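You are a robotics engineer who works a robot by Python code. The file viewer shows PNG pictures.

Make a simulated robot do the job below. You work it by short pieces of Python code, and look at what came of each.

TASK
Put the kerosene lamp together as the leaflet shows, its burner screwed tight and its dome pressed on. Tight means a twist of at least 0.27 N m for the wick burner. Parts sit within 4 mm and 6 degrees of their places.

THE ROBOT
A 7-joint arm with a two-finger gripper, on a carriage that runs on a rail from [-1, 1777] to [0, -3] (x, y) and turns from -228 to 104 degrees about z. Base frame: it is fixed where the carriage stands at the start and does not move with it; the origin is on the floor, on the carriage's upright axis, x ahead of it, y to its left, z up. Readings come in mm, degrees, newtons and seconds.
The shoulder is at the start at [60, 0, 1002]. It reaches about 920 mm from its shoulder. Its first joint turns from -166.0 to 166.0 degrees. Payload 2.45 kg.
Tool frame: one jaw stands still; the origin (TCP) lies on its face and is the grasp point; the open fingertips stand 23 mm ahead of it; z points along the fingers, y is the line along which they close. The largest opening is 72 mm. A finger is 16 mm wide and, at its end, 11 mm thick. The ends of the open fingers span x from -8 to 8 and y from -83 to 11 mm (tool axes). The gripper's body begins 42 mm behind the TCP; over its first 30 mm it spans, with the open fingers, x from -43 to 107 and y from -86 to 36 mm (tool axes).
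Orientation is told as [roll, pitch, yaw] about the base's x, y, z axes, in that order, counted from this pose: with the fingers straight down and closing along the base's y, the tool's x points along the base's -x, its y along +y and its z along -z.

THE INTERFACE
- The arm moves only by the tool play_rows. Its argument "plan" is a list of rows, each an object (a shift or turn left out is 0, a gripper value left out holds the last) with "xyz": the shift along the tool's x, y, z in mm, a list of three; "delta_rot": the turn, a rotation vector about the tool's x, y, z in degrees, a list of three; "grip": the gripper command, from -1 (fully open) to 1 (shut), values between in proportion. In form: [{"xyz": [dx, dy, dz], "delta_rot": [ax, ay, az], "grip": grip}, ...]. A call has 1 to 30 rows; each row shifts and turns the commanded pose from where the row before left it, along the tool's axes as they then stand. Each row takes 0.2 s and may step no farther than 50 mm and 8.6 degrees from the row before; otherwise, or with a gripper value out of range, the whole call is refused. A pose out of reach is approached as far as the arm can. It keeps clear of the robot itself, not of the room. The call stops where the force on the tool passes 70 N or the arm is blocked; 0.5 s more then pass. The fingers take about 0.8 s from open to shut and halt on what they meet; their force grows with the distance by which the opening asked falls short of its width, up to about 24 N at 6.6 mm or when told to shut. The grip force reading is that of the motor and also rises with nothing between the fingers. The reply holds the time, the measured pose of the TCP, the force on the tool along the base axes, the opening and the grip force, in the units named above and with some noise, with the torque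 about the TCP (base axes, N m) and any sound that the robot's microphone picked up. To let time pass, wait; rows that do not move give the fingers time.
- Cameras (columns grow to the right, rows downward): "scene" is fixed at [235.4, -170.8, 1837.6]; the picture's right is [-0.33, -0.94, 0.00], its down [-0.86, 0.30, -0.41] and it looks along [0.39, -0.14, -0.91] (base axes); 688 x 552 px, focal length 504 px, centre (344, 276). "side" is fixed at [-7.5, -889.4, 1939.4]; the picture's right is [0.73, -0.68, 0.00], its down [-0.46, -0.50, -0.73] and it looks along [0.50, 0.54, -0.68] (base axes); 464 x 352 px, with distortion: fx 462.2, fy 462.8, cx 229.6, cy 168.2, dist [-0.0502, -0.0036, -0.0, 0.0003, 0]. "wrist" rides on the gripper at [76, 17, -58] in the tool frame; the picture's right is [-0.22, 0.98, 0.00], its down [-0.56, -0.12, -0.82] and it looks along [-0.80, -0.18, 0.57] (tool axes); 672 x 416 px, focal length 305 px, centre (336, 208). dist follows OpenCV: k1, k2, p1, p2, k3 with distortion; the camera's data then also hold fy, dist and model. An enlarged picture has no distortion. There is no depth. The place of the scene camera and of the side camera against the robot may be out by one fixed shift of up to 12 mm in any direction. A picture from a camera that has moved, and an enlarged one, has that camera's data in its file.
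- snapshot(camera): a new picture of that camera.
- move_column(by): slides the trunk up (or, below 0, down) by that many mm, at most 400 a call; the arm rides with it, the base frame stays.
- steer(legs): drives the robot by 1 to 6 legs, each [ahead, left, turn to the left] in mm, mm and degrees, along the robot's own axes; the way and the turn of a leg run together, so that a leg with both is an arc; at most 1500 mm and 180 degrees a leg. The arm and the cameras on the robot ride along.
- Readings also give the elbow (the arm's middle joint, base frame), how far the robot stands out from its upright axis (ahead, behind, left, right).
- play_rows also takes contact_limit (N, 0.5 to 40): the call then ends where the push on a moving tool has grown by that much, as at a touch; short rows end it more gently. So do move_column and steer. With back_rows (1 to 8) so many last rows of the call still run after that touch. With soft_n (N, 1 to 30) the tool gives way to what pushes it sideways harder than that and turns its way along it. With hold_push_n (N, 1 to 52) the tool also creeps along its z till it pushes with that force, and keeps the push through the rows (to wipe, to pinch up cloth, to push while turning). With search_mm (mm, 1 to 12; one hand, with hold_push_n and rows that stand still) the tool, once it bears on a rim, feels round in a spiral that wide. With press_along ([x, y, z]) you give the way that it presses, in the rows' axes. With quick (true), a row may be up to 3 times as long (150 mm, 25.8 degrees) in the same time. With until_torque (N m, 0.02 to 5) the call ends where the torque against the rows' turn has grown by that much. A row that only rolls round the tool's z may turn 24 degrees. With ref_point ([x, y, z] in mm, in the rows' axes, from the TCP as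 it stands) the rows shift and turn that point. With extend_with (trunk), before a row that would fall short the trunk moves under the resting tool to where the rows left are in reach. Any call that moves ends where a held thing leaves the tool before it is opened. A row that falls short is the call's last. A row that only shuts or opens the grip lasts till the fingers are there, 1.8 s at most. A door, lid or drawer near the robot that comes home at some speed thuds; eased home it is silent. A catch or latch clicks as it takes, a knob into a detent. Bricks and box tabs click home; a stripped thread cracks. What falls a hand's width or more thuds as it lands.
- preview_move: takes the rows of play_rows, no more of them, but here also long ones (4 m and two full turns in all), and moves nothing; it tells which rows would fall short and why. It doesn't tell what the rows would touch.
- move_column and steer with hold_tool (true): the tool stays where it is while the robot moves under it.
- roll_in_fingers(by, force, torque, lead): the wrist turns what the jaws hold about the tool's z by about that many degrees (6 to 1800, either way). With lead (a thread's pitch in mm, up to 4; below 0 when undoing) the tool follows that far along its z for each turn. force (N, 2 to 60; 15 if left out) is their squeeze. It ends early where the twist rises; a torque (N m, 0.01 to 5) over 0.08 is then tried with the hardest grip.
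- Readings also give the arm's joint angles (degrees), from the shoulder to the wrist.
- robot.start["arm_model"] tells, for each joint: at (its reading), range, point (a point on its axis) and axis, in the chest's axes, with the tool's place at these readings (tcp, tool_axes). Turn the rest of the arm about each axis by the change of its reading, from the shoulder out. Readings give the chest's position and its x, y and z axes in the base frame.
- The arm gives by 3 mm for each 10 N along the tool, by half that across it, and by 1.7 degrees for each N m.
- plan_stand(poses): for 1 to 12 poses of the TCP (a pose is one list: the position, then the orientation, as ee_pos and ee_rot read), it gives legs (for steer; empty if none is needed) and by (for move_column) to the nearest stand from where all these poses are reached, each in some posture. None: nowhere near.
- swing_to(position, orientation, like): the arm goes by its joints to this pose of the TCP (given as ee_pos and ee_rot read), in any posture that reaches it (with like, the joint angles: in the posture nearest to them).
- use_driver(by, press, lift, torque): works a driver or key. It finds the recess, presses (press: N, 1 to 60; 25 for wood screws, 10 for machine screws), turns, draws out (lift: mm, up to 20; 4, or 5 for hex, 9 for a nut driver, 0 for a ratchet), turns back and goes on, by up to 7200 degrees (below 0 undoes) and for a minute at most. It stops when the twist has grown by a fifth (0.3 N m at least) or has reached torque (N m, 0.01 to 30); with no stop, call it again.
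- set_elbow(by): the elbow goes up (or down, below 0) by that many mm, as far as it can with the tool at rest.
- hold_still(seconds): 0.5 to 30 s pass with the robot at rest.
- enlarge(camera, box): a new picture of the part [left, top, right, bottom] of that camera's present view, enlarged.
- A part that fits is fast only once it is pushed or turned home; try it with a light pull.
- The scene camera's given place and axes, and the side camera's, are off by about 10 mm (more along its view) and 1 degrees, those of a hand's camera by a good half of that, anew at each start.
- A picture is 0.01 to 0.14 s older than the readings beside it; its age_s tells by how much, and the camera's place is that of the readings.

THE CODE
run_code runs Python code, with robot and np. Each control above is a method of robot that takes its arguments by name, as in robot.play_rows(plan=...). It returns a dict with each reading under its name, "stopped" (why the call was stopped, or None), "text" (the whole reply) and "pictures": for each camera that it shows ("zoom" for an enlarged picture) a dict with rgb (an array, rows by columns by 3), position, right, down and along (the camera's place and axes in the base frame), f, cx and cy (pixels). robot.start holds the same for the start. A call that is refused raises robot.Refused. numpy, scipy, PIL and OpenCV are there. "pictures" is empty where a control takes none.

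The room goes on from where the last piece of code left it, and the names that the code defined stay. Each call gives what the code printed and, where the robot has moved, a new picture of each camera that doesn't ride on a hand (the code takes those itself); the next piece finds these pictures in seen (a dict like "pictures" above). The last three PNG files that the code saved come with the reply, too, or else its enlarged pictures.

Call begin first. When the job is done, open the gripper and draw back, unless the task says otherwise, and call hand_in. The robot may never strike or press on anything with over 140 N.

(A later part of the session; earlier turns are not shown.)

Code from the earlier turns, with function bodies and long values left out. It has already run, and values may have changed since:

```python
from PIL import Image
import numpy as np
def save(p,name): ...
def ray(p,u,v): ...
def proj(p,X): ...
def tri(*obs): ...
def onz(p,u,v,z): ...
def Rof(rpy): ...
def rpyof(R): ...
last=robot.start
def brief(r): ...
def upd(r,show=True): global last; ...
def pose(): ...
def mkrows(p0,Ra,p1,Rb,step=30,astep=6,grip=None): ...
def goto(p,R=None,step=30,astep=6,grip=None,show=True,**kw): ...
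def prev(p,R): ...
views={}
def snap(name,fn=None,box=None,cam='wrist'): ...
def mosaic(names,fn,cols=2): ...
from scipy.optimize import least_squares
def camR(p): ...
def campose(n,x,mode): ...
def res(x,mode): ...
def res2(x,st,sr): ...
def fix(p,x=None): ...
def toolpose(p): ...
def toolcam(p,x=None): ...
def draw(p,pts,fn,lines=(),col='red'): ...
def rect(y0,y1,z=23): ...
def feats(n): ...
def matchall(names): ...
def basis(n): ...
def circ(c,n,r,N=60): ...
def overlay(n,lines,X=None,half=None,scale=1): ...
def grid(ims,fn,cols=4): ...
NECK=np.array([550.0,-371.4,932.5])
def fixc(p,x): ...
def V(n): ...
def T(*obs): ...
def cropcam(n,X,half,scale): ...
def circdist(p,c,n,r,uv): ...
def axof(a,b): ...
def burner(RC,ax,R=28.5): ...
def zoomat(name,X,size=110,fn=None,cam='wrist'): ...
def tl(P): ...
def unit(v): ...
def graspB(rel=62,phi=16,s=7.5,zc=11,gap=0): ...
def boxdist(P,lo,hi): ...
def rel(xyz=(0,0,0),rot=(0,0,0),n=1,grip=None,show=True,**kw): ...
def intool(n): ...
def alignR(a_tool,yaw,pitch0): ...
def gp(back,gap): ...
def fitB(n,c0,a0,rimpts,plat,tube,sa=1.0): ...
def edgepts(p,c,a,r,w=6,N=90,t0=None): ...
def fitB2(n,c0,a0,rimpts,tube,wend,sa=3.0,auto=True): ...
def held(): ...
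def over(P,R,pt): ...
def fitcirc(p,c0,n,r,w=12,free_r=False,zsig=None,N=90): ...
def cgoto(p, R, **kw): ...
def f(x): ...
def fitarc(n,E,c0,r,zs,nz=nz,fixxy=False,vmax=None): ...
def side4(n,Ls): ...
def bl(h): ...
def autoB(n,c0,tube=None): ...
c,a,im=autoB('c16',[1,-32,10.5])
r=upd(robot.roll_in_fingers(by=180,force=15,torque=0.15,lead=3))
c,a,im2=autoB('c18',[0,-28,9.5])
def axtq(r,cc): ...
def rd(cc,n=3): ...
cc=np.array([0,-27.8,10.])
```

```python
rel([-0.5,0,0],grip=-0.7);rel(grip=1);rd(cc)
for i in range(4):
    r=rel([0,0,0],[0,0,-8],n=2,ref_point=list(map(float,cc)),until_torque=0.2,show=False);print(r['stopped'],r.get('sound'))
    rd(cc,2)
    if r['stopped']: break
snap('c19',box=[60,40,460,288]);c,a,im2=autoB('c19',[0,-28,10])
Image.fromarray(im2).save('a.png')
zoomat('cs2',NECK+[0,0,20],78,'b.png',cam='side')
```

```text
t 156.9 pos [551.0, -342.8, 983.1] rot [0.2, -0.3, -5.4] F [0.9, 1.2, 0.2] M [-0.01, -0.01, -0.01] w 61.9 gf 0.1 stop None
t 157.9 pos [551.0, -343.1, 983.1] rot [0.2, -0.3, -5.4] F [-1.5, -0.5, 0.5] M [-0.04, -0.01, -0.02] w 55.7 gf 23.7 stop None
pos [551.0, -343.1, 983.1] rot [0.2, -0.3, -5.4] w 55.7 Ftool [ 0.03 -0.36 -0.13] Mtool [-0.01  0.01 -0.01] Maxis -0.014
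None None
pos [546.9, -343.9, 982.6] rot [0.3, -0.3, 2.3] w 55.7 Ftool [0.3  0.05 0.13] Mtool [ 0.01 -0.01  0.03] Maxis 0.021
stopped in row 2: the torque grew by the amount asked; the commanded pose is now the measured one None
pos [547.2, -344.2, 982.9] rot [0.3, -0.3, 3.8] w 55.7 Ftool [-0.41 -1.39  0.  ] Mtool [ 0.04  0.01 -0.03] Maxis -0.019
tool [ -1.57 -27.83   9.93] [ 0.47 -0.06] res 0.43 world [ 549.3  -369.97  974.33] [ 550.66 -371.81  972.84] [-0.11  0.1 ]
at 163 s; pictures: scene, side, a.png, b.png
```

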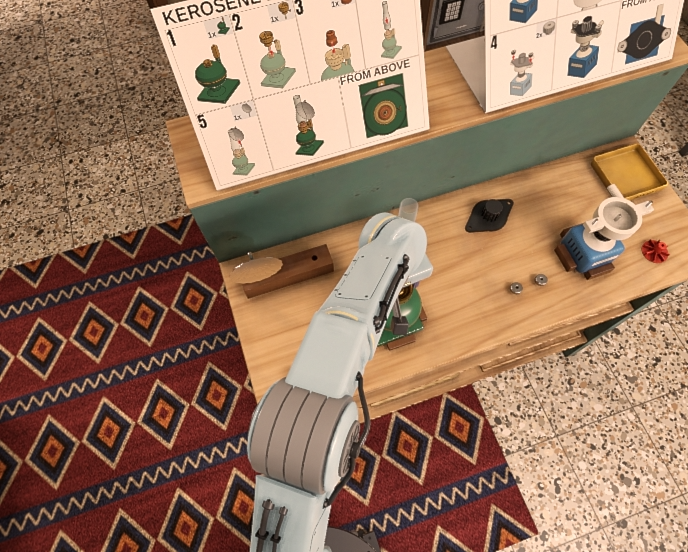

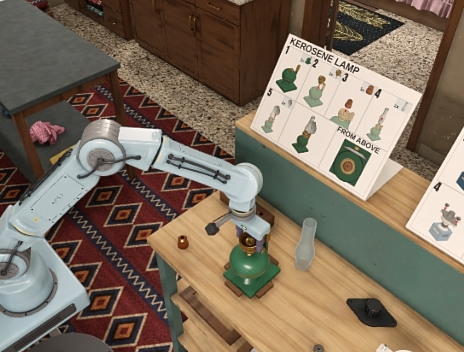

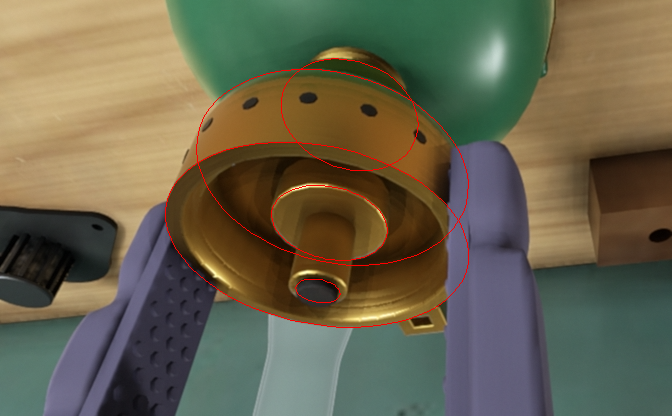

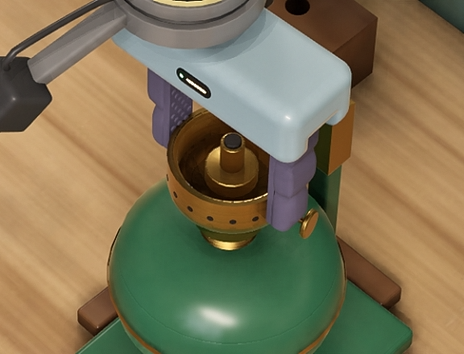

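```python
cc=np.array([-1.2,-27.8,10.])
ims=[]
def sideim():
    return robot.enlarge(camera='side',box=[212,222,292,300])['pictures']['zoom']['rgb']
ims.append(sideim())
for i in range(8):
    r=rel([0,0,0],[0,0,-1.2],n=1,ref_point=list(map(float,cc)),show=False)
    Ft,Mt=rd(cc,2)
    if abs(Mt[2]-np.cross(cc/1000,Ft)[2])>0.25 or np.abs(Ft).max()>8: break
ims.append(sideim())
ims.append(np.clip(128+2*(ims[1].astype(int)-ims[0]),0,255).astype(np.uint8))
grid(ims,'a.png',3)
```

```text
pos [546.9, -344.2, 982.9] rot [0.1, -0.3, 4.4] w 55.7 Ftool [ 0.86 -2.6  -0.07] Mtool [0.04 0.   0.1 ] Maxis 0.073
pos [544.6, -345.6, 983.4] rot [0.1, -0.3, 6.0] w 55.7 Ftool [-0.89 -4.52  0.01] Mtool [-0.    0.04  0.06] Maxis 0.079
pos [544.4, -345.6, 983.4] rot [0.1, -0.3, 6.5] w 55.7 Ftool [-1.41 -4.24 -0.04] Mtool [-0.01  0.01  0.22] Maxis 0.249
pos [545.7, -345.0, 982.4] rot [0.0, -0.4, 7.0] w 56.1 Ftool [-1.6  -4.33  0.06] Mtool [0.02 0.02 0.63] Maxis 0.669
at 169 s; pictures: scene, side, a.png
```

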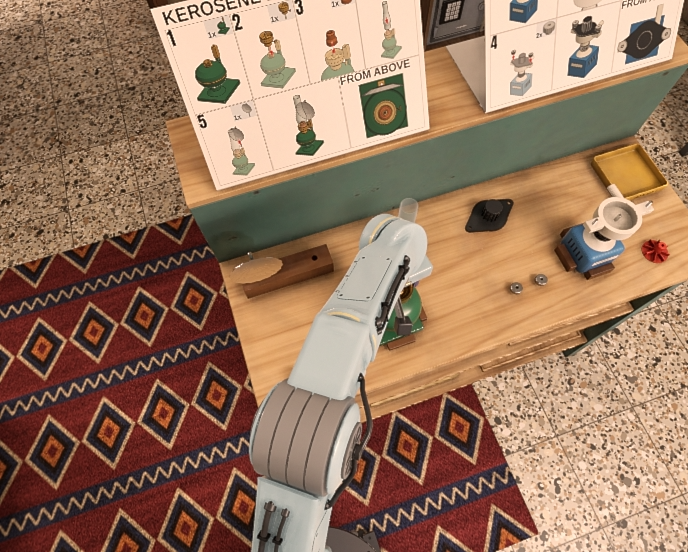

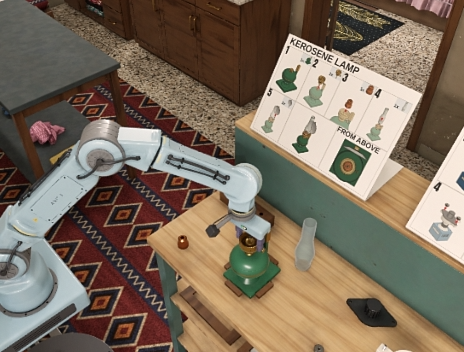

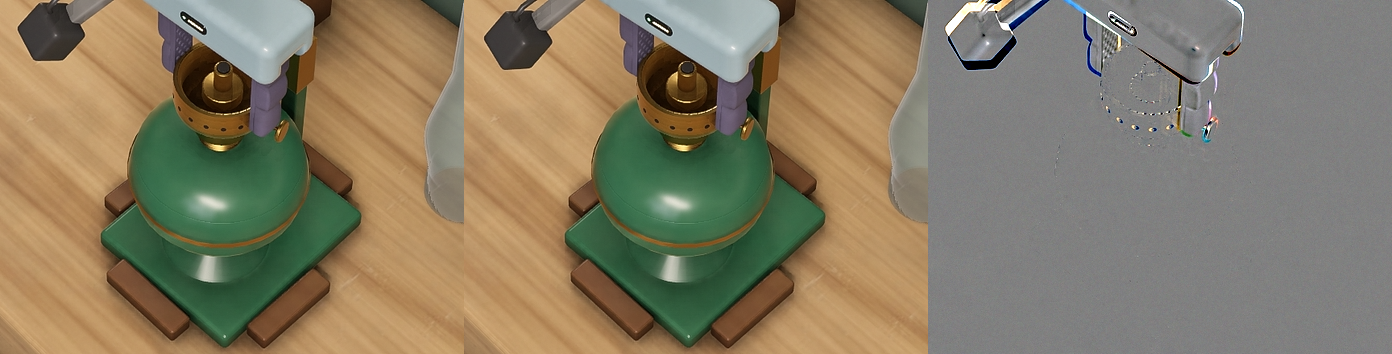

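```python
r=rel([0,-0.5,0],[0,0,3],n=2,ref_point=list(map(float,cc)),show=False);Ft,Mt=rd(cc,2)
ims=[sideim()]
for i in range(16):
    r=rel([np.clip(Ft[0]*0.1,-.4,.4),np.clip(Ft[1]*0.1,-.4,.4),0],[0,0,0.8],n=1,ref_point=list(map(float,cc)),show=False)
    Ft,Mt=rd(cc,2)
    if abs(Mt[2]-np.cross(cc/1000,Ft)[2])>0.15 or np.abs(Ft).max()>8: break
ims.append(sideim())
ims.append(np.clip(128+2*(ims[1].astype(int)-ims[0]),0,255).astype(np.uint8))
grid(ims,'a.png',3)
```

```text
pos [545.3, -345.1, 983.5] rot [0.0, -0.3, 5.3] w 55.6 Ftool [ 1.96 -2.1  -0.22] Mtool [-0.04  0.03  0.02] Maxis -0.037
pos [545.8, -345.1, 983.5] rot [0.1, -0.3, 4.5] w 55.6 Ftool [ 2.64  0.6  -0.06] Mtool [0.03 0.02 0.02] Maxis -0.053
pos [546.0, -344.2, 982.2] rot [0.0, -0.3, 4.1] w 55.6 Ftool [-2.36 -1.67 -0.  ] Mtool [ 0.01 -0.01 -0.08] Maxis -0.011
pos [546.4, -344.2, 982.3] rot [0.0, -0.3, 3.3] w 55.6 Ftool [-1.24 -0.66 -0.23] Mtool [ 0.01 -0.03 -0.08] Maxis -0.041
pos [547.2, -344.5, 982.4] rot [0.0, -0.3, 2.3] w 55.6 Ftool [-1.58 -0.07 -0.28] Mtool [-0.01 -0.02 -0.08] Maxis -0.041
pos [547.7, -344.5, 982.5] rot [0.0, -0.2, 1.5] w 55.6 Ftool [1.48 1.5  0.15] Mtool [-0.02  0.02 -0.01] Maxis -0.054
pos [547.1, -344.0, 982.7] rot [0.1, -0.4, 0.7] w 55.6 Ftool [-0.62  0.12 -0.26] Mtool [ 0.01 -0.01 -0.07] Maxis -0.048
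pos [547.6, -344.0, 982.7] rot [0.1, -0.3, -0.3] w 55.6 Ftool [ 2.02  1.43 -0.2 ] Mtool [0.01 0.02 0.  ] Maxis -0.049
pos [548.6, -343.9, 983.5] rot [-0.1, -0.3, -0.6] w 55.6 Ftool [-0.16 -0.12 -0.02] Mtool [ 0.02  0.01 -0.05] Maxis -0.041
pos [549.1, -343.8, 983.5] rot [0.0, -0.3, -1.6] w 55.6 Ftool [-0.46 -0.14 -0.01] Mtool [ 0.01  0.03 -0.01] Maxis 0.008
pos [549.9, -344.1, 983.5] rot [0.0, -0.3, -2.7] w 55.6 Ftool [ 1.88  1.51 -0.12] Mtool [-0.02  0.03 -0.04] Maxis -0.09
pos [550.1, -344.1, 983.5] rot [0.0, -0.2, -3.1] w 55.6 Ftool [-0.7   0.44  0.07] Mtool [ 0.03  0.02 -0.09] Maxis -0.065
pos [550.4, -344.2, 983.5] rot [0.1, -0.5, -4.1] w 55.6 Ftool [-1.09  0.71  0.01] Mtool [ 0.18 -0.03 -0.09] Maxis -0.061
pos [550.6, -345.0, 982.6] rot [0.1, -0.1, -4.9] w 55.6 Ftool [-0.73 -2.    0.  ] Mtool [ 0.16 -0.03 -0.08] Maxis -0.057
pos [551.0, -345.0, 982.6] rot [0.2, -0.3, -5.8] w 55.6 Ftool [-0.92 -2.73 -0.05] Mtool [ 0.22 -0.03 -0.05] Maxis -0.029
pos [551.6, -344.0, 982.5] rot [0.0, -0.3, -6.5] w 55.6 Ftool [-1.04 -1.09 -2.64] Mtool [-0.01  0.   -0.05] Maxis -0.027
pos [551.8, -344.0, 982.5] rot [0.1, -0.3, -7.1] w 55.6 Ftool [-0.83 -1.12 -2.7 ] Mtool [-0.03  0.   -0.05] Maxis -0.033
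at 193 s; pictures: scene, side, a.png
```

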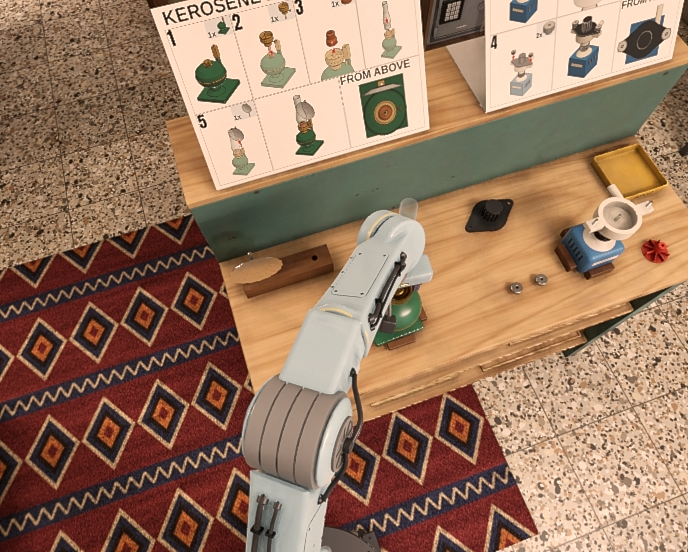

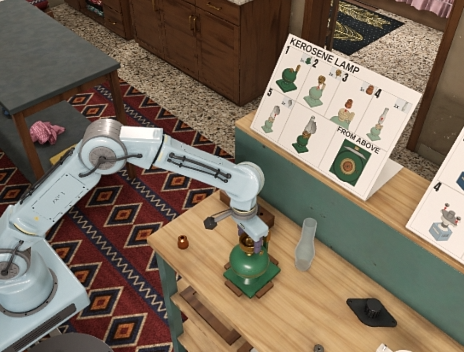

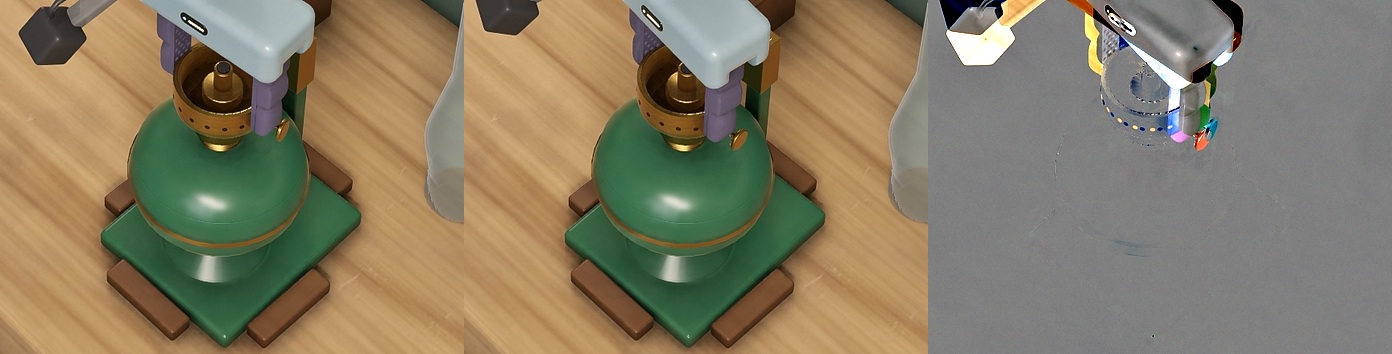

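```python
def gw(w): return 1-w/36.
def rd(cc,n=2,show=True):
    rs=[robot.hold_still(seconds=0.5) for i in range(n)];upd(rs[-1],False)
    Fm=np.mean([r['mean force'] for r in rs],0);Mm=np.mean([r['moment'] for r in rs],0);R=pose()[1]
    Ft,Mt=R.T@Fm,R.T@Mm;ma=float(Mt[2]-np.cross(cc/1000,Ft)[2])
    if show: print('c',pose()[0]+R@cc,'rot',last['ee_rot'],'w',last['grip_width'],'gf',last['gripper_force'],'F',Ft,'M',Mt,'Max',round(ma,3))
    return Ft,Mt,ma
rel(grip=gw(62));rel(grip=gw(54.8));cc=np.array([-0.5,-28.2,10.])
Ft,Mt,ma=rd(cc)
LEAD=3.0;turned=0
def rundown(total,step=15):
    global Ft,Mt,ma,turned
    done=0
    while done<total:
        y0=last['ee_rot'][2]
        d=np.clip(Ft*[0.1,0.1,0.2],-0.7,0.7)+[0,0,LEAD*step/360]
        r=rel(d,[0,0,step],n=4,ref_point=list(map(float,cc)),until_torque=0.3,show=False)
        if r['stopped'] or r.get('sound'): print('  ',r['stopped'],r.get('sound'))
        Ft,Mt,ma=rd(cc)
        dy=(y0-last['ee_rot'][2]+180)%360-180;done+=max(dy,3);turned+=dy
        if ma<-0.16 or np.abs(Ft).max()>9: print('halt');return False
    return True
rundown(150);print(turned,last['joint angles'])
snap('c20',box=[60,40,460,288]);c,a,im2=autoB('c20',[0,-28,10])
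Image.fromarray(im2).save('a.png');Image.fromarray(sideim()).save('b.png')
```

```text
t 193.7 pos [552.2, -345.0, 981.0] rot [0.2, -0.2, -7.5] F [-0.3, -0.2, 0.1] M [0.0, 0.01, 0.02] w 61.8 gf 0.0 stop None
t 194.3 pos [552.1, -345.1, 981.3] rot [0.3, -0.2, -7.6] F [-0.2, 0.1, 0.3] M [0.05, 0.03, -0.01] w 55.9 gf 3.6 stop None
c [ 549.01 -373.07  971.15] rot [0.3, -0.2, -7.6] w 55.9 gf 4.2 F [ 0.68  0.07 -0.07] M [-0.03 -0.    0.04] Max 0.016
c [ 548.28 -371.75  972.51] rot [0.4, -0.3, -22.2] w 55.9 gf 2.8 F [-0.    2.61  0.24] M [-0.01  0.01 -0.05] Max -0.049
c [ 549.43 -372.07  971.75] rot [0.5, 0.1, -37.6] w 55.9 gf 3.3 F [2.88 1.71 0.2 ] M [-0.01  0.05  0.02] Max -0.065
c [ 549.51 -372.54  972.1 ] rot [0.4, 0.4, -52.3] w 55.9 gf 3.1 F [3.14 1.29 0.25] M [-0.01  0.05  0.04] Max -0.048
c [ 550.27 -371.14  972.96] rot [0.5, -0.2, -67.3] w 55.9 gf 3.0 F [-0.21  2.84 -1.09] M [ 0.03  0.02 -0.02] Max -0.013
c [ 550.56 -371.47  972.7 ] rot [0.2, 0.0, -82.3] w 55.9 gf 3.4 F [-0.26  1.64 -1.53] M [ 0.03 -0.01 -0.04] Max -0.027
c [ 548.86 -371.59  971.65] rot [0.5, 0.2, -97.3] w 55.9 gf 3.1 F [0.38 3.72 0.16] M [-0.    0.   -0.05] Max -0.059
c [ 550.   -370.85  973.6 ] rot [0.2, 0.5, -112.4] w 55.9 gf 2.6 F [ 0.42  4.5  -0.15] M [-0.03  0.01 -0.04] Max -0.045
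c [ 550.52 -371.71  973.2 ] rot [0.0, 0.6, -127.6] w 55.9 gf 3.2 F [-1.21  0.43  0.01] M [-0.02 -0.02 -0.05] Max -0.011
c [ 550.62 -372.39  973.15] rot [0.1, 0.5, -142.5] w 55.9 gf 2.9 F [ 2.16  2.22 -0.47] M [-0.01  0.02  0.02] Max -0.04
c [ 550.58 -372.79  974.49] rot [-0.2, 0.6, -157.4] w 55.9 gf 3.3 F [0.81 0.2  0.02] M [-0.    0.02  0.03] Max 0.007
c [ 550.05 -372.44  972.14] rot [-0.3, 0.5, -172.6] w 55.9 gf 3.3 F [2.68 2.8  1.36] M [-0.07  0.05  0.01] Max -0.06
165.0 [14.1, 57.7, -57.5, 66.0, 18.9, 94.2, 78.2]
tool [ -0.43 -27.92  11.04] [-0.45  0.29] res 0.35 world [ 550.24 -371.38  971.65] [ 550.16 -372.69  971.11] [ 0.05 -0.1 ]
at 219 s; pictures: scene, side, a.png, b.png
```

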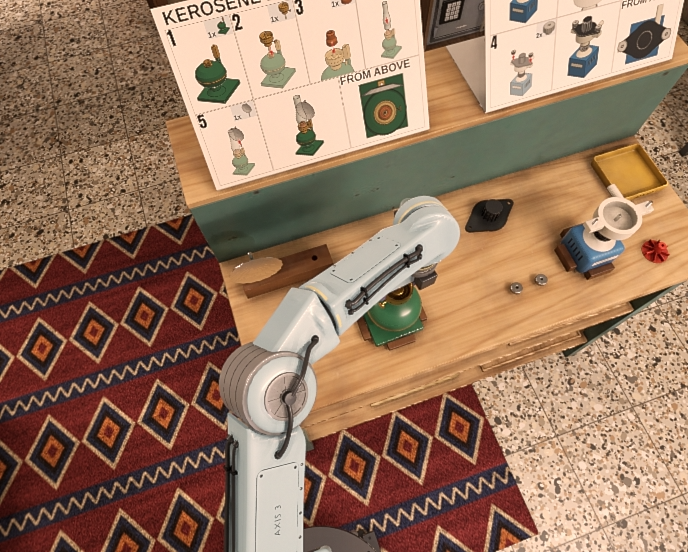

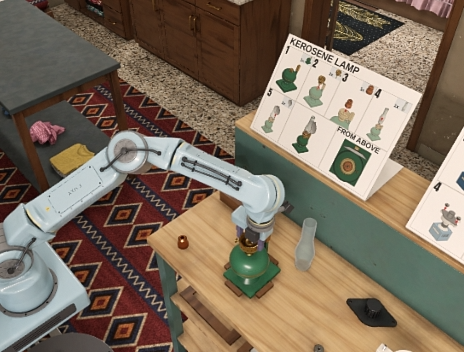

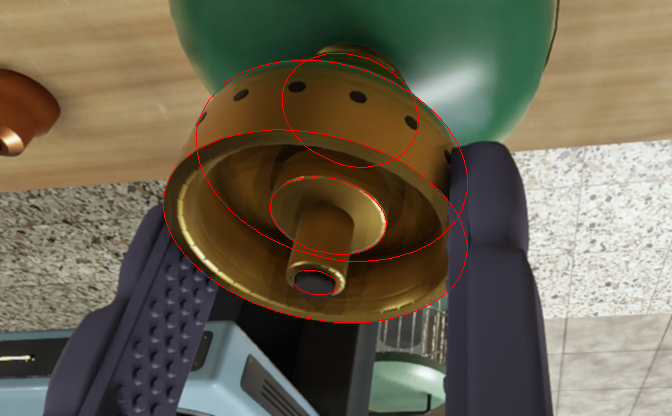

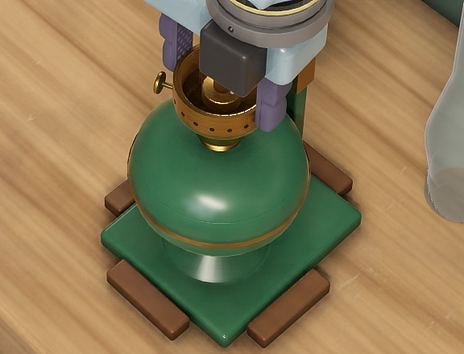

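```python
def regrip(back,c):
    global Ft,Mt,ma,cc
    rel(grip=gw(69),show=False)
    rel([c[0],c[1]+34.5,-4],show=False)
    n=int(np.ceil(back/8))
    rel([0,0,0],[0,0,-back],n=n,ref_point=[0,-34.5,14],contact_limit=None or 6,show=False) if False else None
    rows=[{'xyz':[0,0,0],'delta_rot':[0,0,-back/n]} for i in range(n)]
    for i in range(0,n,30):
        r=upd(robot.play_rows(plan=rows[i:i+30],ref_point=[0,-34.5,14]),False)
        if r['stopped']: print(r['stopped']);return None
    upd(robot.hold_still(seconds=0.5),False)
    snap('rg',box=[60,40,460,288]);c,a,im=autoB('rg',[0,-34.5,c[2]+4])
    if abs(c[0])>3 or abs(c[1]+34.5)>3 or np.abs(a[:2]).max()>0.03: Image.fromarray(im).save('a.png');print('odd fit');return None
    rel([c[0],c[1]+28.4,c[2]-10],np.degrees([-a[1],a[0],0])*0.7,n=2,ref_point=list(map(float,c)),show=False)
    rel(grip=gw(54.8),show=False);cc=np.array([0,-28.0,10.])
    Ft,Mt,ma=rd(cc)
    return True
ok=regrip(224,c)
if ok: ok=rundown(215)
print(turned,last['joint angles'])
snap('c20',box=[60,40,460,288]);c,a,im2=autoB('c20',[0,-28,10])
Image.fromarray(im2).save('a.png');Image.fromarray(sideim()).save('b.png')
```

```text
tool [  0.7  -35.19  16.3 ] [ 0.53 -0.08] res 0.34 world [ 549.1 -371.3  971.1] [ 551.39 -372.6   971.63] [0.04 0.04]
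c [ 548.89 -371.36  972.7 ] rot [0.0, 0.2, 51.5] w 57.6 gf 9.3 F [ 0.84  2.96 -0.59] M [ 0.11  0.04 -0.02] Max -0.043
c [ 550.17 -371.9   973.2 ] rot [0.0, 0.2, 36.6] w 57.6 gf 9.2 F [ 3.32  2.48 -2.68] M [0.01 0.01 0.04] Max -0.053
c [ 550.22 -371.25  971.45] rot [-0.3, 0.0, 21.8] w 57.6 gf 9.0 F [-0.76  1.91 -2.56] M [-0.01  0.01  0.02] Max 0.046
c [ 551.17 -371.03  972.  ] rot [-0.2, 0.0, 6.9] w 57.6 gf 9.7 F [-2.14  3.44 -2.85] M [-0.01 -0.04 -0.09] Max -0.03
c [ 550.5  -371.93  971.4 ] rot [-0.2, 0.0, -8.4] w 57.6 gf 9.5 F [-1.08  0.27 -0.15] M [ 0.   -0.01 -0.07] Max -0.045
c [ 549.56 -372.07  971.3 ] rot [-0.2, 0.0, -23.2] w 57.6 gf 9.2 F [-0.92  0.19  0.01] M [-0.02  0.01 -0.03] Max -0.004
c [ 551.74 -371.97  971.4 ] rot [0.0, -0.2, -38.4] w 57.6 gf 9.3 F [1.1  2.22 0.11] M [-0.02  0.01 -0.03] Max -0.066
c [ 551.03 -372.16  971.75] rot [-0.1, -0.3, -53.1] w 57.6 gf 9.9 F [-2.43  2.83 -0.02] M [-0.03  0.01 -0.11] Max -0.042
c [ 551.39 -372.72  970.95] rot [-0.1, -0.4, -68.3] w 57.6 gf 9.2 F [ 1.4   0.8  -0.04] M [-0.02  0.   -0.  ] Max -0.044
c [ 550.68 -373.    971.95] rot [-0.1, -0.2, -83.3] w 57.6 gf 9.3 F [-1.44  1.99 -0.35] M [ 0.01  0.02 -0.07] Max -0.025
c [ 549.75 -371.5   972.95] rot [-0.1, -0.3, -98.1] w 57.6 gf 9.5 F [-2.46  1.21  0.1 ] M [-0.01  0.01 -0.1 ] Max -0.036
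c [ 550.55 -372.93  971.55] rot [0.1, 0.1, -113.5] w 57.6 gf 9.3 F [1.44 2.54 0.07] M [ 0.04 -0.04 -0.01] Max -0.05
c [ 549.72 -372.78  971.35] rot [0.1, 0.1, -128.2] w 57.6 gf 9.2 F [-3.1  -0.32 -0.01] M [-0.02 -0.05 -0.12] Max -0.033
c [ 551.98 -372.46  972.25] rot [0.1, 0.0, -143.3] w 57.6 gf 9.7 F [-1.23 -0.41  0.16] M [ 0.03 -0.02 -0.02] Max 0.014
c [ 549.4  -373.94  971.4 ] rot [0.2, -0.1, -158.2] w 57.6 gf 8.8 F [-1.79  2.36  0.01] M [ 0.03  0.01 -0.09] Max -0.035
c [ 550.57 -373.13  970.85] rot [0.3, -0.1, -173.6] w 57.6 gf 9.0 F [ 1.3  -1.77  2.88] M [-0.08  0.01  0.02] Max -0.021
390.1 [13.8, 58.0, -58.0, 66.1, 18.9, 93.8, 79.3]
tool [ -0.03 -28.88  10.72] [-0.06 -0.33] res 0.34 world [ 549.46 -371.3   970.6 ] [ 550.43 -372.26  970.13] [-0.08  0.06]
at 261 s; pictures: scene, side, a.png, b.png
```

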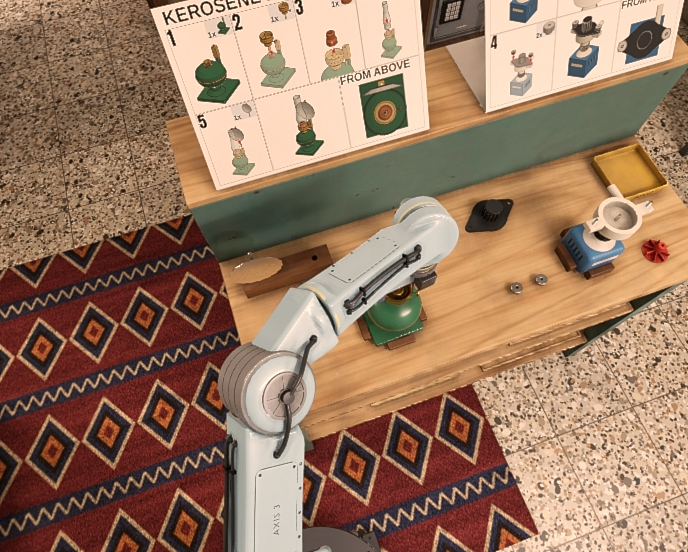

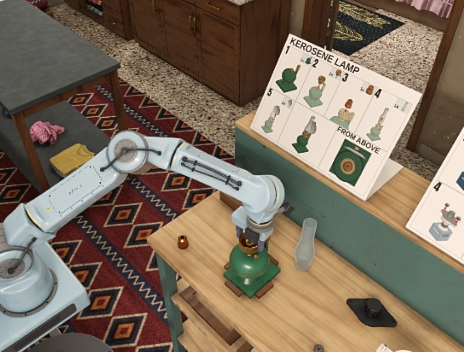

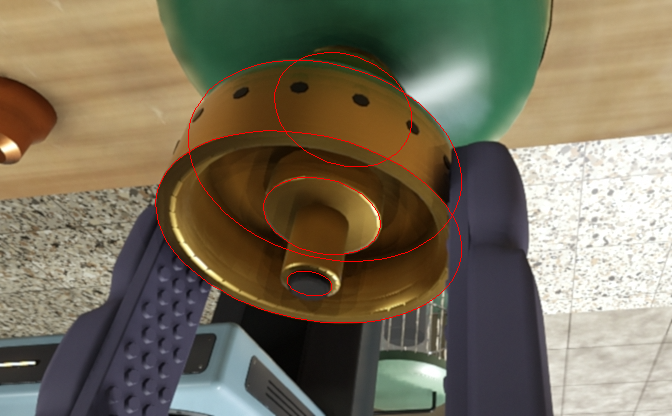

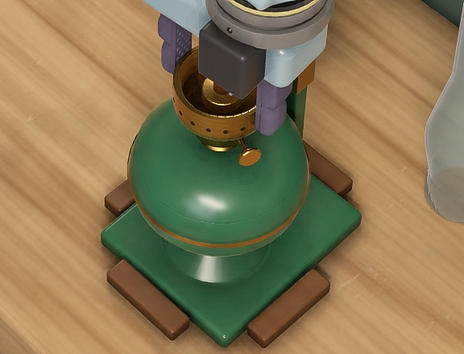

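```python
LEAD=2.6
for k in range(2):
    ok=regrip(224,c)
    if ok: ok=rundown(215)
    print(turned,last['joint angles'])
    snap('c20',box=[60,40,460,288]);c,a,im2=autoB('c20',[0,-28,10])
    if not ok: break
Image.fromarray(im2).save('a.png');Image.fromarray(sideim()).save('b.png')
```

```text
tool [  0.17 -33.87  16.13] [0.03 0.1 ] res 0.32 world [ 549.34 -371.65  970.6 ] [ 550.06 -372.85  971.23] [ 0.01 -0.01]
c [ 549.11 -371.81  971.15] rot [-0.1, 0.0, 50.8] w 56.4 gf 4.7 F [ 0.24 -0.41 -0.01] M [ 0.01  0.01 -0.02] Max -0.027
c [ 548.95 -373.19  971.6 ] rot [-0.4, 0.1, 35.4] w 56.3 gf 4.3 F [ 0.28 -3.56 -0.06] M [ 0.01 -0.01 -0.02] Max -0.033
c [ 549.37 -371.7   970.2 ] rot [-0.2, -0.1, 20.8] w 56.6 gf 4.9 F [-2.52 -1.49 -0.03] M [ 0.02 -0.03 -0.09] Max -0.024
c [ 549.34 -372.72  971.15] rot [-0.3, 0.0, 5.6] w 56.6 gf 4.9 F [ 1.78  0.48 -2.98] M [ 0.03  0.05 -0.  ] Max -0.05
c [ 550.02 -371.66  970.5 ] rot [-0.2, 0.0, -9.4] w 56.6 gf 4.7 F [-0.67 -2.38 -0.26] M [-0.01 -0.02 -0.01] Max 0.009
c [ 550.69 -371.8   969.95] rot [-0.1, 0.2, -24.4] w 56.6 gf 4.8 F [-0.88 -0.24 -0.22] M [ 0.01 -0.01  0.  ] Max 0.025
c [ 548.88 -371.56  968.95] rot [0.1, -0.3, -39.4] w 56.6 gf 4.9 F [ 0.55  2.4  -0.11] M [-0.01  0.02  0.03] Max 0.01
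c [ 549.47 -373.55  970.  ] rot [0.0, -0.1, -54.3] w 56.6 gf 4.9 F [0.59 0.61 0.18] M [-0.01 -0.    0.01] Max -0.007
c [ 550.74 -371.97  971.  ] rot [0.0, 0.1, -69.1] w 56.6 gf 4.3 F [-1.93  0.21 -0.25] M [-0.03 -0.02 -0.03] Max 0.029
c [ 549.67 -372.08  969.1 ] rot [0.2, 0.0, -84.3] w 56.6 gf 4.3 F [ 0.07 -1.06  0.33] M [-0.04  0.01 -0.04] Max -0.042
c [ 550.26 -372.32  969.9 ] rot [0.0, 0.0, -99.2] w 56.6 gf 4.7 F [ 0.37 -0.72  0.11] M [ 0.02  0.01 -0.02] Max -0.03
c [ 550.9  -371.93  970.65] rot [0.3, 0.2, -114.6] w 56.6 gf 6.9 F [ 1.4  -2.35  0.21] M [-0.03  0.03 -0.01] Max -0.054
c [ 549.9  -372.87  970.85] rot [0.3, 0.2, -129.3] w 56.6 gf 6.9 F [-0.85 -2.58 -0.03] M [-0.01 -0.   -0.09] Max -0.061
c [ 550.76 -372.66  970.65] rot [0.3, 0.2, -144.4] w 56.6 gf 6.8 F [ 1.77  3.86 -2.37] M [0.03 0.03 0.02] Max -0.029
c [ 550.41 -372.7   971.4 ] rot [0.2, 0.3, -159.4] w 56.6 gf 5.9 F [ 1.71  4.65 -1.55] M [-0.01  0.03  0.  ] Max -0.048
c [ 549.57 -372.31  970.2 ] rot [0.0, 0.3, -174.7] w 56.6 gf 6.1 F [ 1.81  1.59 -0.27] M [0.   0.01 0.05] Max -0.006
615.6 [13.6, 58.0, -58.5, 66.6, 19.5, 94.0, 79.8]
tool [  0.56 -28.18  11.48] [-0.28 -0.08] res 0.35 world [ 549.98 -370.91  968.58] [ 550.11 -372.08  968.72] [0.02 0.05]
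tool [  0.77 -34.65  16.37] [ 0.08 -0.01] res 0.34 world [ 550.17 -370.31  969.99] [ 550.67 -371.86  970.33] [-0.05  0.08]
c [ 550.31 -371.91  969.  ] rot [0.2, -0.1, 49.6] w 57.0 gf 9.2 F [ 0.75  3.36 -0.53] M [0.01 0.02 0.  ] Max -0.021
c [ 549.66 -372.08  969.7 ] rot [0.0, 0.3, 34.6] w 57.7 gf 9.5 F [ 0.95  0.58 -0.  ] M [-0.11 -0.    0.01] Max -0.012
c [ 549.91 -372.27  968.6 ] rot [0.0, -0.1, 19.6] w 57.7 gf 9.5 F [-1.53 -0.23 -0.06] M [-0.   -0.07 -0.06] Max -0.022
c [ 549.31 -372.5   968.9 ] rot [0.0, -0.1, 4.9] w 57.7 gf 9.3 F [-0.94  0.2  -0.21] M [0.01 0.01 0.01] Max 0.036
c [ 550.05 -371.54  967.4 ] rot [0.0, 0.0, -10.4] w 57.2 gf 8.9 F [-1.01  1.3  -0.2 ] M [ 0.03  0.01 -0.03] Max -0.002
c [ 549.66 -370.68  967.2 ] rot [0.0, -0.1, -25.5] w 57.2 gf 9.5 F [-0.06  2.62 -0.11] M [ 0.01  0.03 -0.05] Max -0.043
c [ 550.75 -370.41  968.4 ] rot [0.0, -0.2, -40.2] w 57.2 gf 9.4 F [-2.47  3.36 -0.14] M [-0.05 -0.04 -0.14] Max -0.076
c [ 550.   -371.77  968.9 ] rot [0.0, -0.2, -55.3] w 57.2 gf 9.4 F [-3.33  1.78  0.2 ] M [ 0.01 -0.02 -0.16] Max -0.062
c [ 551.39 -370.95  967.85] rot [-0.1, 0.0, -70.5] w 57.7 gf 9.8 F [ 0.61 -1.03  0.2 ] M [0.01 0.01 0.04] Max 0.028
c [ 550.4  -372.13  968.1 ] rot [0.0, 0.1, -85.2] w 57.7 gf 9.8 F [ 1.39 -0.1   0.07] M [-0.01  0.01  0.03] Max -0.009
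c [ 551.09 -372.7   967.7 ] rot [0.0, 0.0, -100.7] w 57.2 gf 9.6 F [ 2.53 -0.82  0.02] M [-0.03  0.05  0.06] Max -0.011
c [ 550.99 -372.27  968.15] rot [0.1, -0.2, -115.3] w 57.2 gf 8.9 F [-2.17 -0.72  0.07] M [-0.02 -0.04 -0.11] Max -0.049
c [ 550.39 -371.51  967.6 ] rot [0.2, 0.1, -130.0] w 57.2 gf 9.2 F [-0.93  3.11 -0.09] M [-0.02 -0.05 -0.11] Max -0.084
c [ 550.07 -373.02  967.6 ] rot [0.2, -0.1, -145.3] w 57.2 gf 9.2 F [-1.54 -0.76 -0.25] M [-0.05 -0.01 -0.05] Max -0.012
c [ 550.35 -373.1   967.75] rot [0.3, -0.2, -160.3] w 57.2 gf 8.9 F [-1.83  1.9   0.03] M [-0.01  0.03 -0.04] Max 0.006
c [ 550.87 -373.33  968.7 ] rot [0.2, -0.2, -175.3] w 57.2 gf 8.8 F [-3.84 -0.76  0.21] M [-0.01 -0.07 -0.19] Max -0.078
840.4999999999998 [13.4, 58.5, -58.9, 66.6, 19.8, 93.9, 80.4]
tool [  0.42 -28.68   9.59] [ 0.01 -0.28] res 0.34 world [ 549.86 -371.5   967.36] [ 551.24 -372.61  969.11] [-0.1   0.04]
at 347 s; pictures: scene, side, a.png, b.png
```

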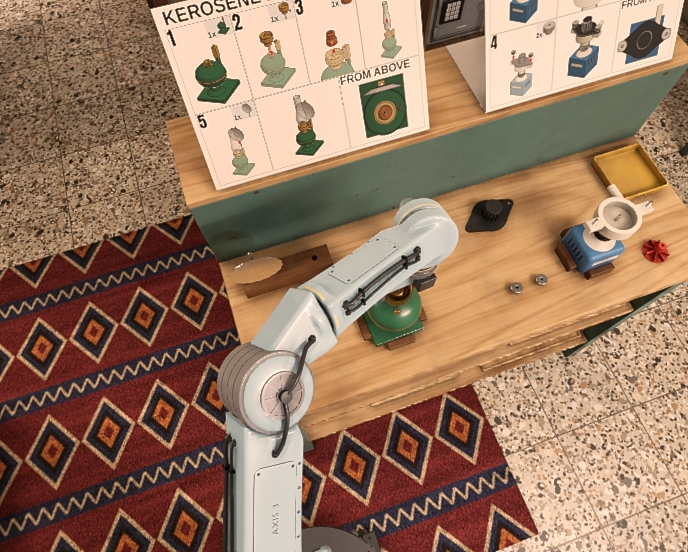

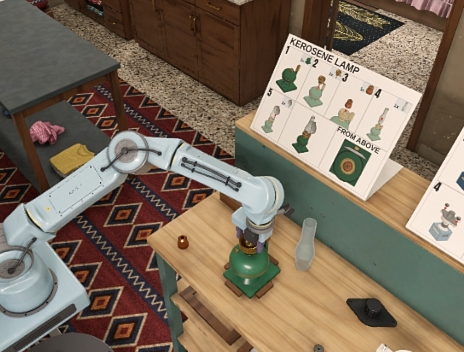

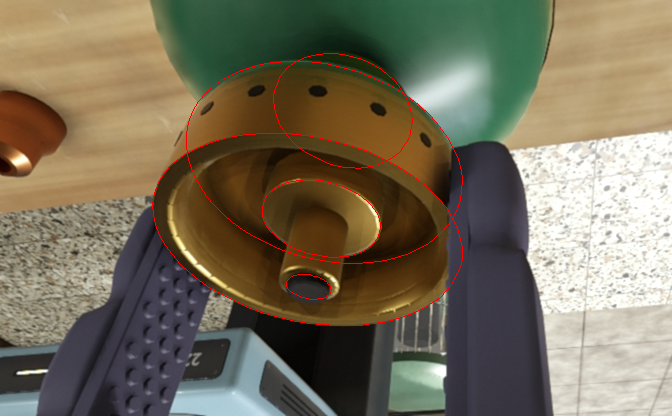

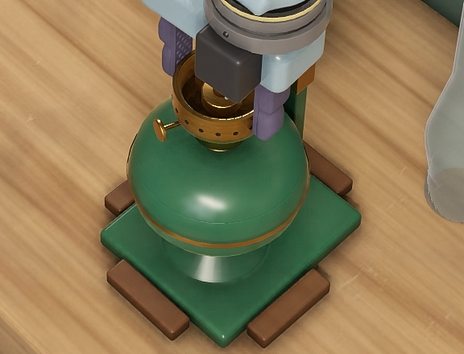

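```python
LEAD=2.5
for k in range(2):
    ok=regrip(224,c)
    if ok: ok=rundown(215)
    print(turned,last['joint angles'])
    snap('c20',box=[60,40,460,288]);c,a,im2=autoB('c20',[0,-28,10])
    if not ok: break
Image.fromarray(im2).save('a.png');Image.fromarray(sideim()).save('b.png')
```

```text
tool [  0.38 -34.73  13.64] [-0.09 -0.01] res 0.35 world [ 550.65 -371.17  968.  ] [ 549.3  -372.45  968.56] [-0.01 -0.02]
c [ 548.8  -373.42  968.3 ] rot [0.0, 0.0, 48.6] w 57.1 gf 7.6 F [ 0.15 -0.2  -0.35] M [-0.01 -0.    0.01] Max 0.006
c [ 549.04 -370.63  967.15] rot [0.1, 0.0, 33.5] w 57.1 gf 7.5 F [ 0.02  3.81 -0.15] M [-0.    0.02  0.  ] Max -0.001
c [ 550.5  -372.91  967.9 ] rot [0.2, 0.1, 18.6] w 57.1 gf 7.0 F [0.81 0.8  1.5 ] M [ 0.02 -0.    0.02] Max -0.008
c [ 549.81 -370.63  968.25] rot [0.1, 0.0, 3.5] w 57.1 gf 6.9 F [-0.03  0.34  1.96] M [-0.08  0.02 -0.03] Max -0.034
c [ 550.6  -371.35  968.2 ] rot [0.0, 0.1, -11.3] w 57.1 gf 7.3 F [ 0.   -0.72  0.17] M [-0.01 -0.   -0.  ] Max -0.0
c [ 550.29 -372.28  967.25] rot [0.1, 0.1, -26.3] w 57.1 gf 6.9 F [-0.83 -0.26 -0.13] M [-0.01 -0.02 -0.02] Max 0.008
c [ 550.28 -370.98  967.25] rot [0.1, 0.1, -41.4] w 57.1 gf 7.4 F [-1.29 -0.83  0.05] M [ 0.   -0.01 -0.02] Max 0.016
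c [ 551.24 -372.05  968.45] rot [0.1, 0.1, -56.2] w 57.1 gf 7.5 F [-1.77 -2.11  0.19] M [ 0.02  0.   -0.1 ] Max -0.05
c [ 551.47 -372.46  968.1 ] rot [0.0, 0.1, -71.3] w 57.1 gf 7.1 F [-1.9   2.09  0.02] M [ 0.04 -0.01 -0.13] Max -0.077
c [ 550.98 -372.82  967.05] rot [0.1, 0.2, -86.2] w 57.1 gf 7.1 F [-2.24  1.4  -0.01] M [ 0.    0.01 -0.11] Max -0.052
c [ 550.39 -371.95  966.95] rot [0.3, 0.1, -101.2] w 57.1 gf 7.1 F [-0.37  3.09 -0.16] M [ 0.06 -0.01 -0.09] Max -0.08
c [ 549.87 -372.36  967.5 ] rot [0.0, 0.3, -116.5] w 57.1 gf 7.3 F [ 2.53 -0.47 -2.44] M [0.03 0.04 0.02] Max -0.051
c [ 551.13 -371.95  968.8 ] rot [0.0, 0.0, -131.5] w 57.1 gf 7.1 F [ 1.97 -3.26  0.02] M [-0.03  0.    0.  ] Max -0.055
c [ 551.62 -371.81  968.2 ] rot [0.2, 0.0, -146.4] w 57.1 gf 7.4 F [-0.04  2.69 -0.09] M [ 0.01 -0.   -0.05] Max -0.049
c [ 550.82 -371.68  966.6 ] rot [0.0, 0.0, -161.3] w 57.1 gf 7.3 F [-0.68  2.65 -0.18] M [ 0.03  0.   -0.08] Max -0.061
c [ 552.53 -371.82  967.95] rot [0.3, 0.2, -176.1] w 57.2 gf 9.4 F [2.   3.66 0.09] M [ 0.01  0.03 -0.27] Max -0.331
halt
1065.2 [13.3, 58.5, -59.0, 66.9, 20.5, 93.3, 81.3]
tool [ -1.7  -28.71  10.63] [-0.3  -0.39] res 0.35 world [ 550.33 -372.05  966.53] [ 550.79 -371.22  967.32] [-0.02  0.05]
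at 390 s; pictures: scene, side, a.png, b.png
```

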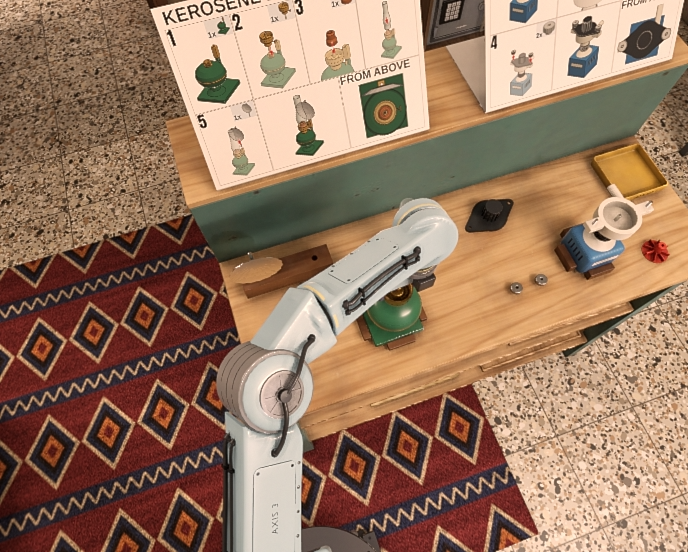

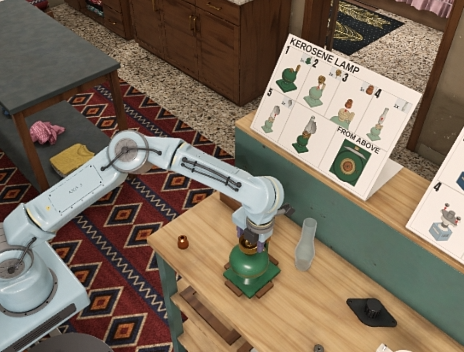

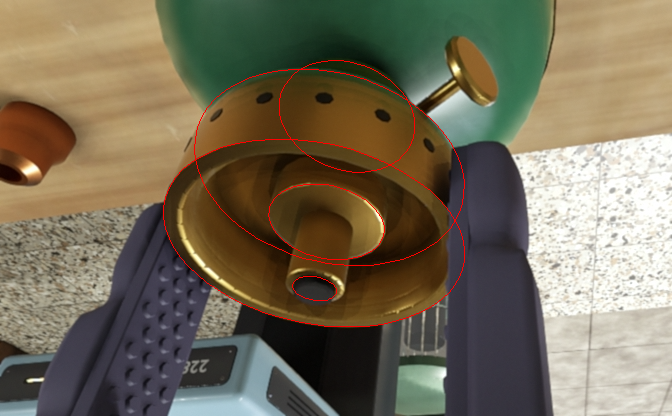

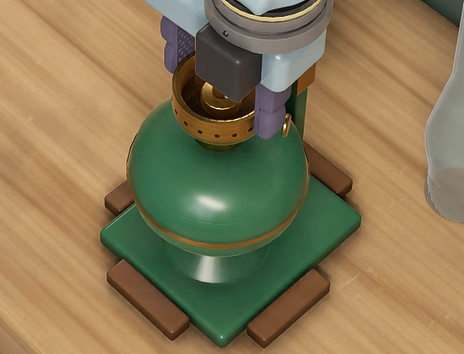

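```python
Ft,Mt,ma=rd(np.array([-1.7,-28.7,10.6]),8)
pc=toolcam(views['c20']);o,dv=ray(pc,474,70);zk=c[2]+23
K=o+dv*(zk-o[2])/dv[2]-c;t,R=pose();print(K,np.hypot(*K[:2]),np.degrees(np.arctan2((R@K)[1],(R@K)[0])))
r=robot.enlarge(camera='side',box=[330,130,380,195]);save(r['pictures']['zoom'],'a.png')
r=robot.enlarge(camera='scene',box=[285,90,335,160]);save(r['pictures']['zoom'],'b.png')
```

```text
c [ 550.84 -371.23  967.34] rot [0.3, 0.2, -176.2] w 57.2 gf 9.7 F [1.98 3.33 0.08] M [-0.    0.03 -0.23] Max -0.286
[18.11 35.76 23.  ] 40.08780863733625 -59.312120860831
at 394 s; pictures: scene, side, a.png, b.png
```

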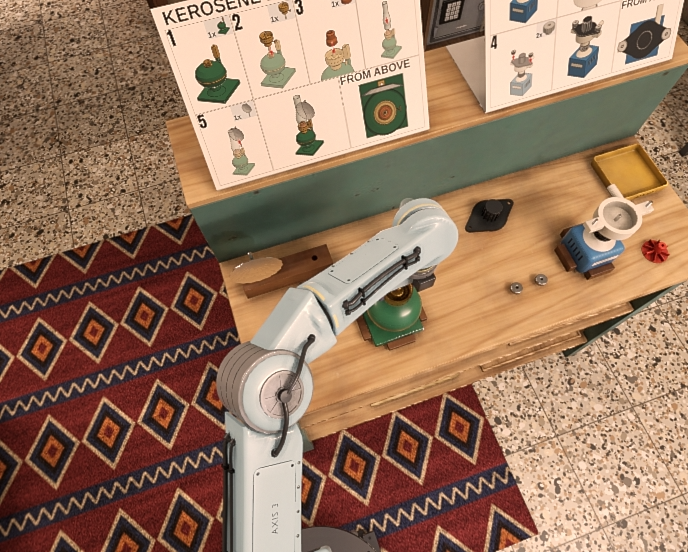

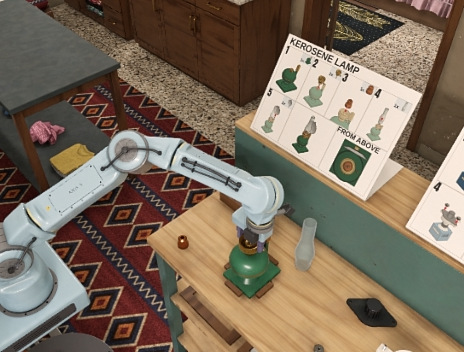

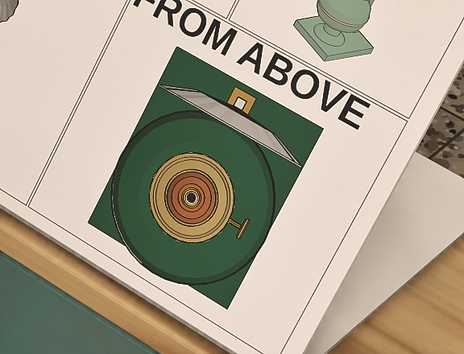

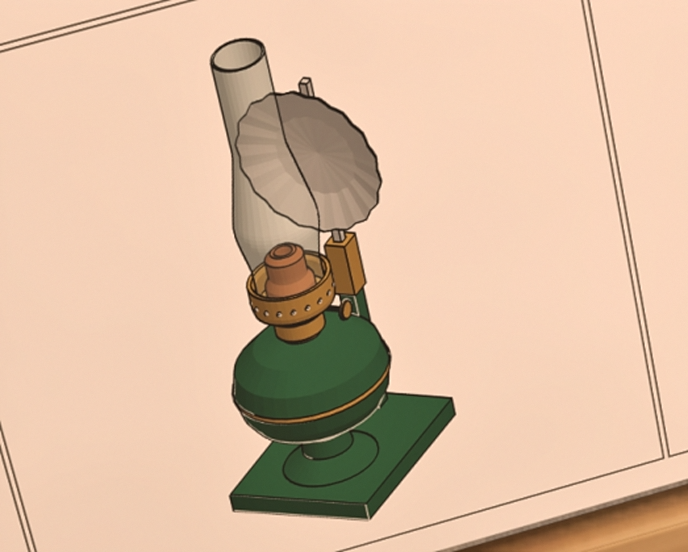

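```python
def knobaz(n,c,uv):
    pc=toolcam(views[n]);o,dv=ray(pc,*uv);K=o+dv*(c[2]+23-o[2])/dv[2]-c;R=views[n]['tcp'][1]
    return np.degrees(np.arctan2((R@K)[1],(R@K)[0])),np.hypot(*K[:2])
def runturn(total,step,lim=0.16,show=False):
    global Ft,Mt,ma,turned
    done=0;sg=np.sign(step);log=[]
    while done<total-2:
        y0=last['ee_rot'][2];st=sg*min(abs(step),total-done)
        d=np.clip(Ft*[0.1,0.1,0.2],-0.7,0.7)+[0,0,LEAD*st/360]
        r=rel(d,[0,0,st],n=4,ref_point=list(map(float,cc)),until_torque=0.35,show=False)
        if r['stopped'] or r.get('sound'): print('  ',r['stopped'],r.get('sound'))
        Ft,Mt,ma=rd(cc,show=show);log.append(round(ma,2))
        dy=(y0-last['ee_rot'][2]+180)%360-180;done+=max(abs(dy),2);turned+=dy
        if -sg*ma>lim or np.abs(Ft).max()>9: print('halt',log,Ft,turned);return False
    print(log,round(turned,1),last['ee_rot'],(pose()[0]+pose()[1]@cc));return True
def regrip(back,c,w=54.8):
    global Ft,Mt,ma,cc
    rel(grip=gw(69),show=False)
    rel([c[0],c[1]+34.5,-4],show=False)
    n=max(1,int(np.ceil(abs(back)/8)))
    rows=[{'xyz':[0,0,0],'delta_rot':[0,0,-back/n]} for i in range(n)]
    for i in range(0,n,30):
        r=upd(robot.play_rows(plan=rows[i:i+30],ref_point=[0,-34.5,14]),False)
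        if r['stopped']: print(r['stopped']);return None
    upd(robot.hold_still(seconds=0.5),False)
    snap('rg',box=[60,40,460,288]);c,a,im=autoB('rg',[0,-34.5,c[2]+4])
    if abs(c[0])>3 or abs(c[1]+34.5)>3 or np.abs(a[:2]).max()>0.03: Image.fromarray(im).save('a.png');print('odd fit');return None
    rel([c[0],c[1]+28.4,c[2]-10],np.degrees([-a[1],a[0],0])*0.7,n=2,ref_point=list(map(float,c)),show=False)
    rel(grip=gw(w),show=False);cc=np.array([0,-28.0,10.])
    Ft,Mt,ma=rd(cc)
    return True
ok=regrip(0,c,w=50)
turned=0
for i in range(6):
    r=rel(np.clip(Ft*[0.1,0.1,0.2],-0.5,0.5),[0,0,-1.0],ref_point=list(map(float,cc)),show=False);Ft,Mt,ma=rd(cc);turned-=1
    if ma>0.5: break
```

```text
tool [  0.89 -34.12  14.03] [-0.03 -0.13] res 0.36 world [ 550.11 -370.87  966.81] [ 549.91 -371.11  967.51] [-0.2   0.03]
c [ 550.02 -372.42  967.5 ] rot [-0.2, -0.1, -176.6] w 57.2 gf 23.4 F [-0.07 -0.24 -0.07] M [0.   0.01 0.02] Max 0.022
c [ 549.99 -372.43  967.5 ] rot [-0.2, 0.0, -176.1] w 57.2 gf 23.6 F [1.06 0.29 0.07] M [-0.   -0.01  0.32] Max 0.29
c [ 550.46 -372.45  968.75] rot [-0.3, 0.0, -175.0] w 57.2 gf 23.5 F [-0.47 -1.02  3.34] M [-0.03 -0.01  0.23] Max 0.238
c [ 550.32 -373.06  969.1 ] rot [0.0, 0.0, -173.9] w 57.2 gf 23.9 F [-0.23 -0.8   0.33] M [-0.05  0.03  0.22] Max 0.231
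c [ 550.29 -373.09  969.15] rot [-0.1, 0.0, -173.0] w 57.2 gf 23.4 F [ 0.36 -0.38  0.38] M [-0.01 -0.01  0.27] Max 0.26
c [ 550.15 -372.16  967.15] rot [-0.1, 0.0, -171.9] w 57.2 gf 23.6 F [0.66 2.11 0.09] M [-0.04  0.01  0.26] Max 0.242
c [ 549.96 -372.85  967.85] rot [-0.1, -0.1, -170.7] w 57.2 gf 23.2 F [1.01 2.49 0.08] M [0.01 0.04 0.21] Max 0.187
at 408 s; pictures: scene, side, 648_zoom.png
```

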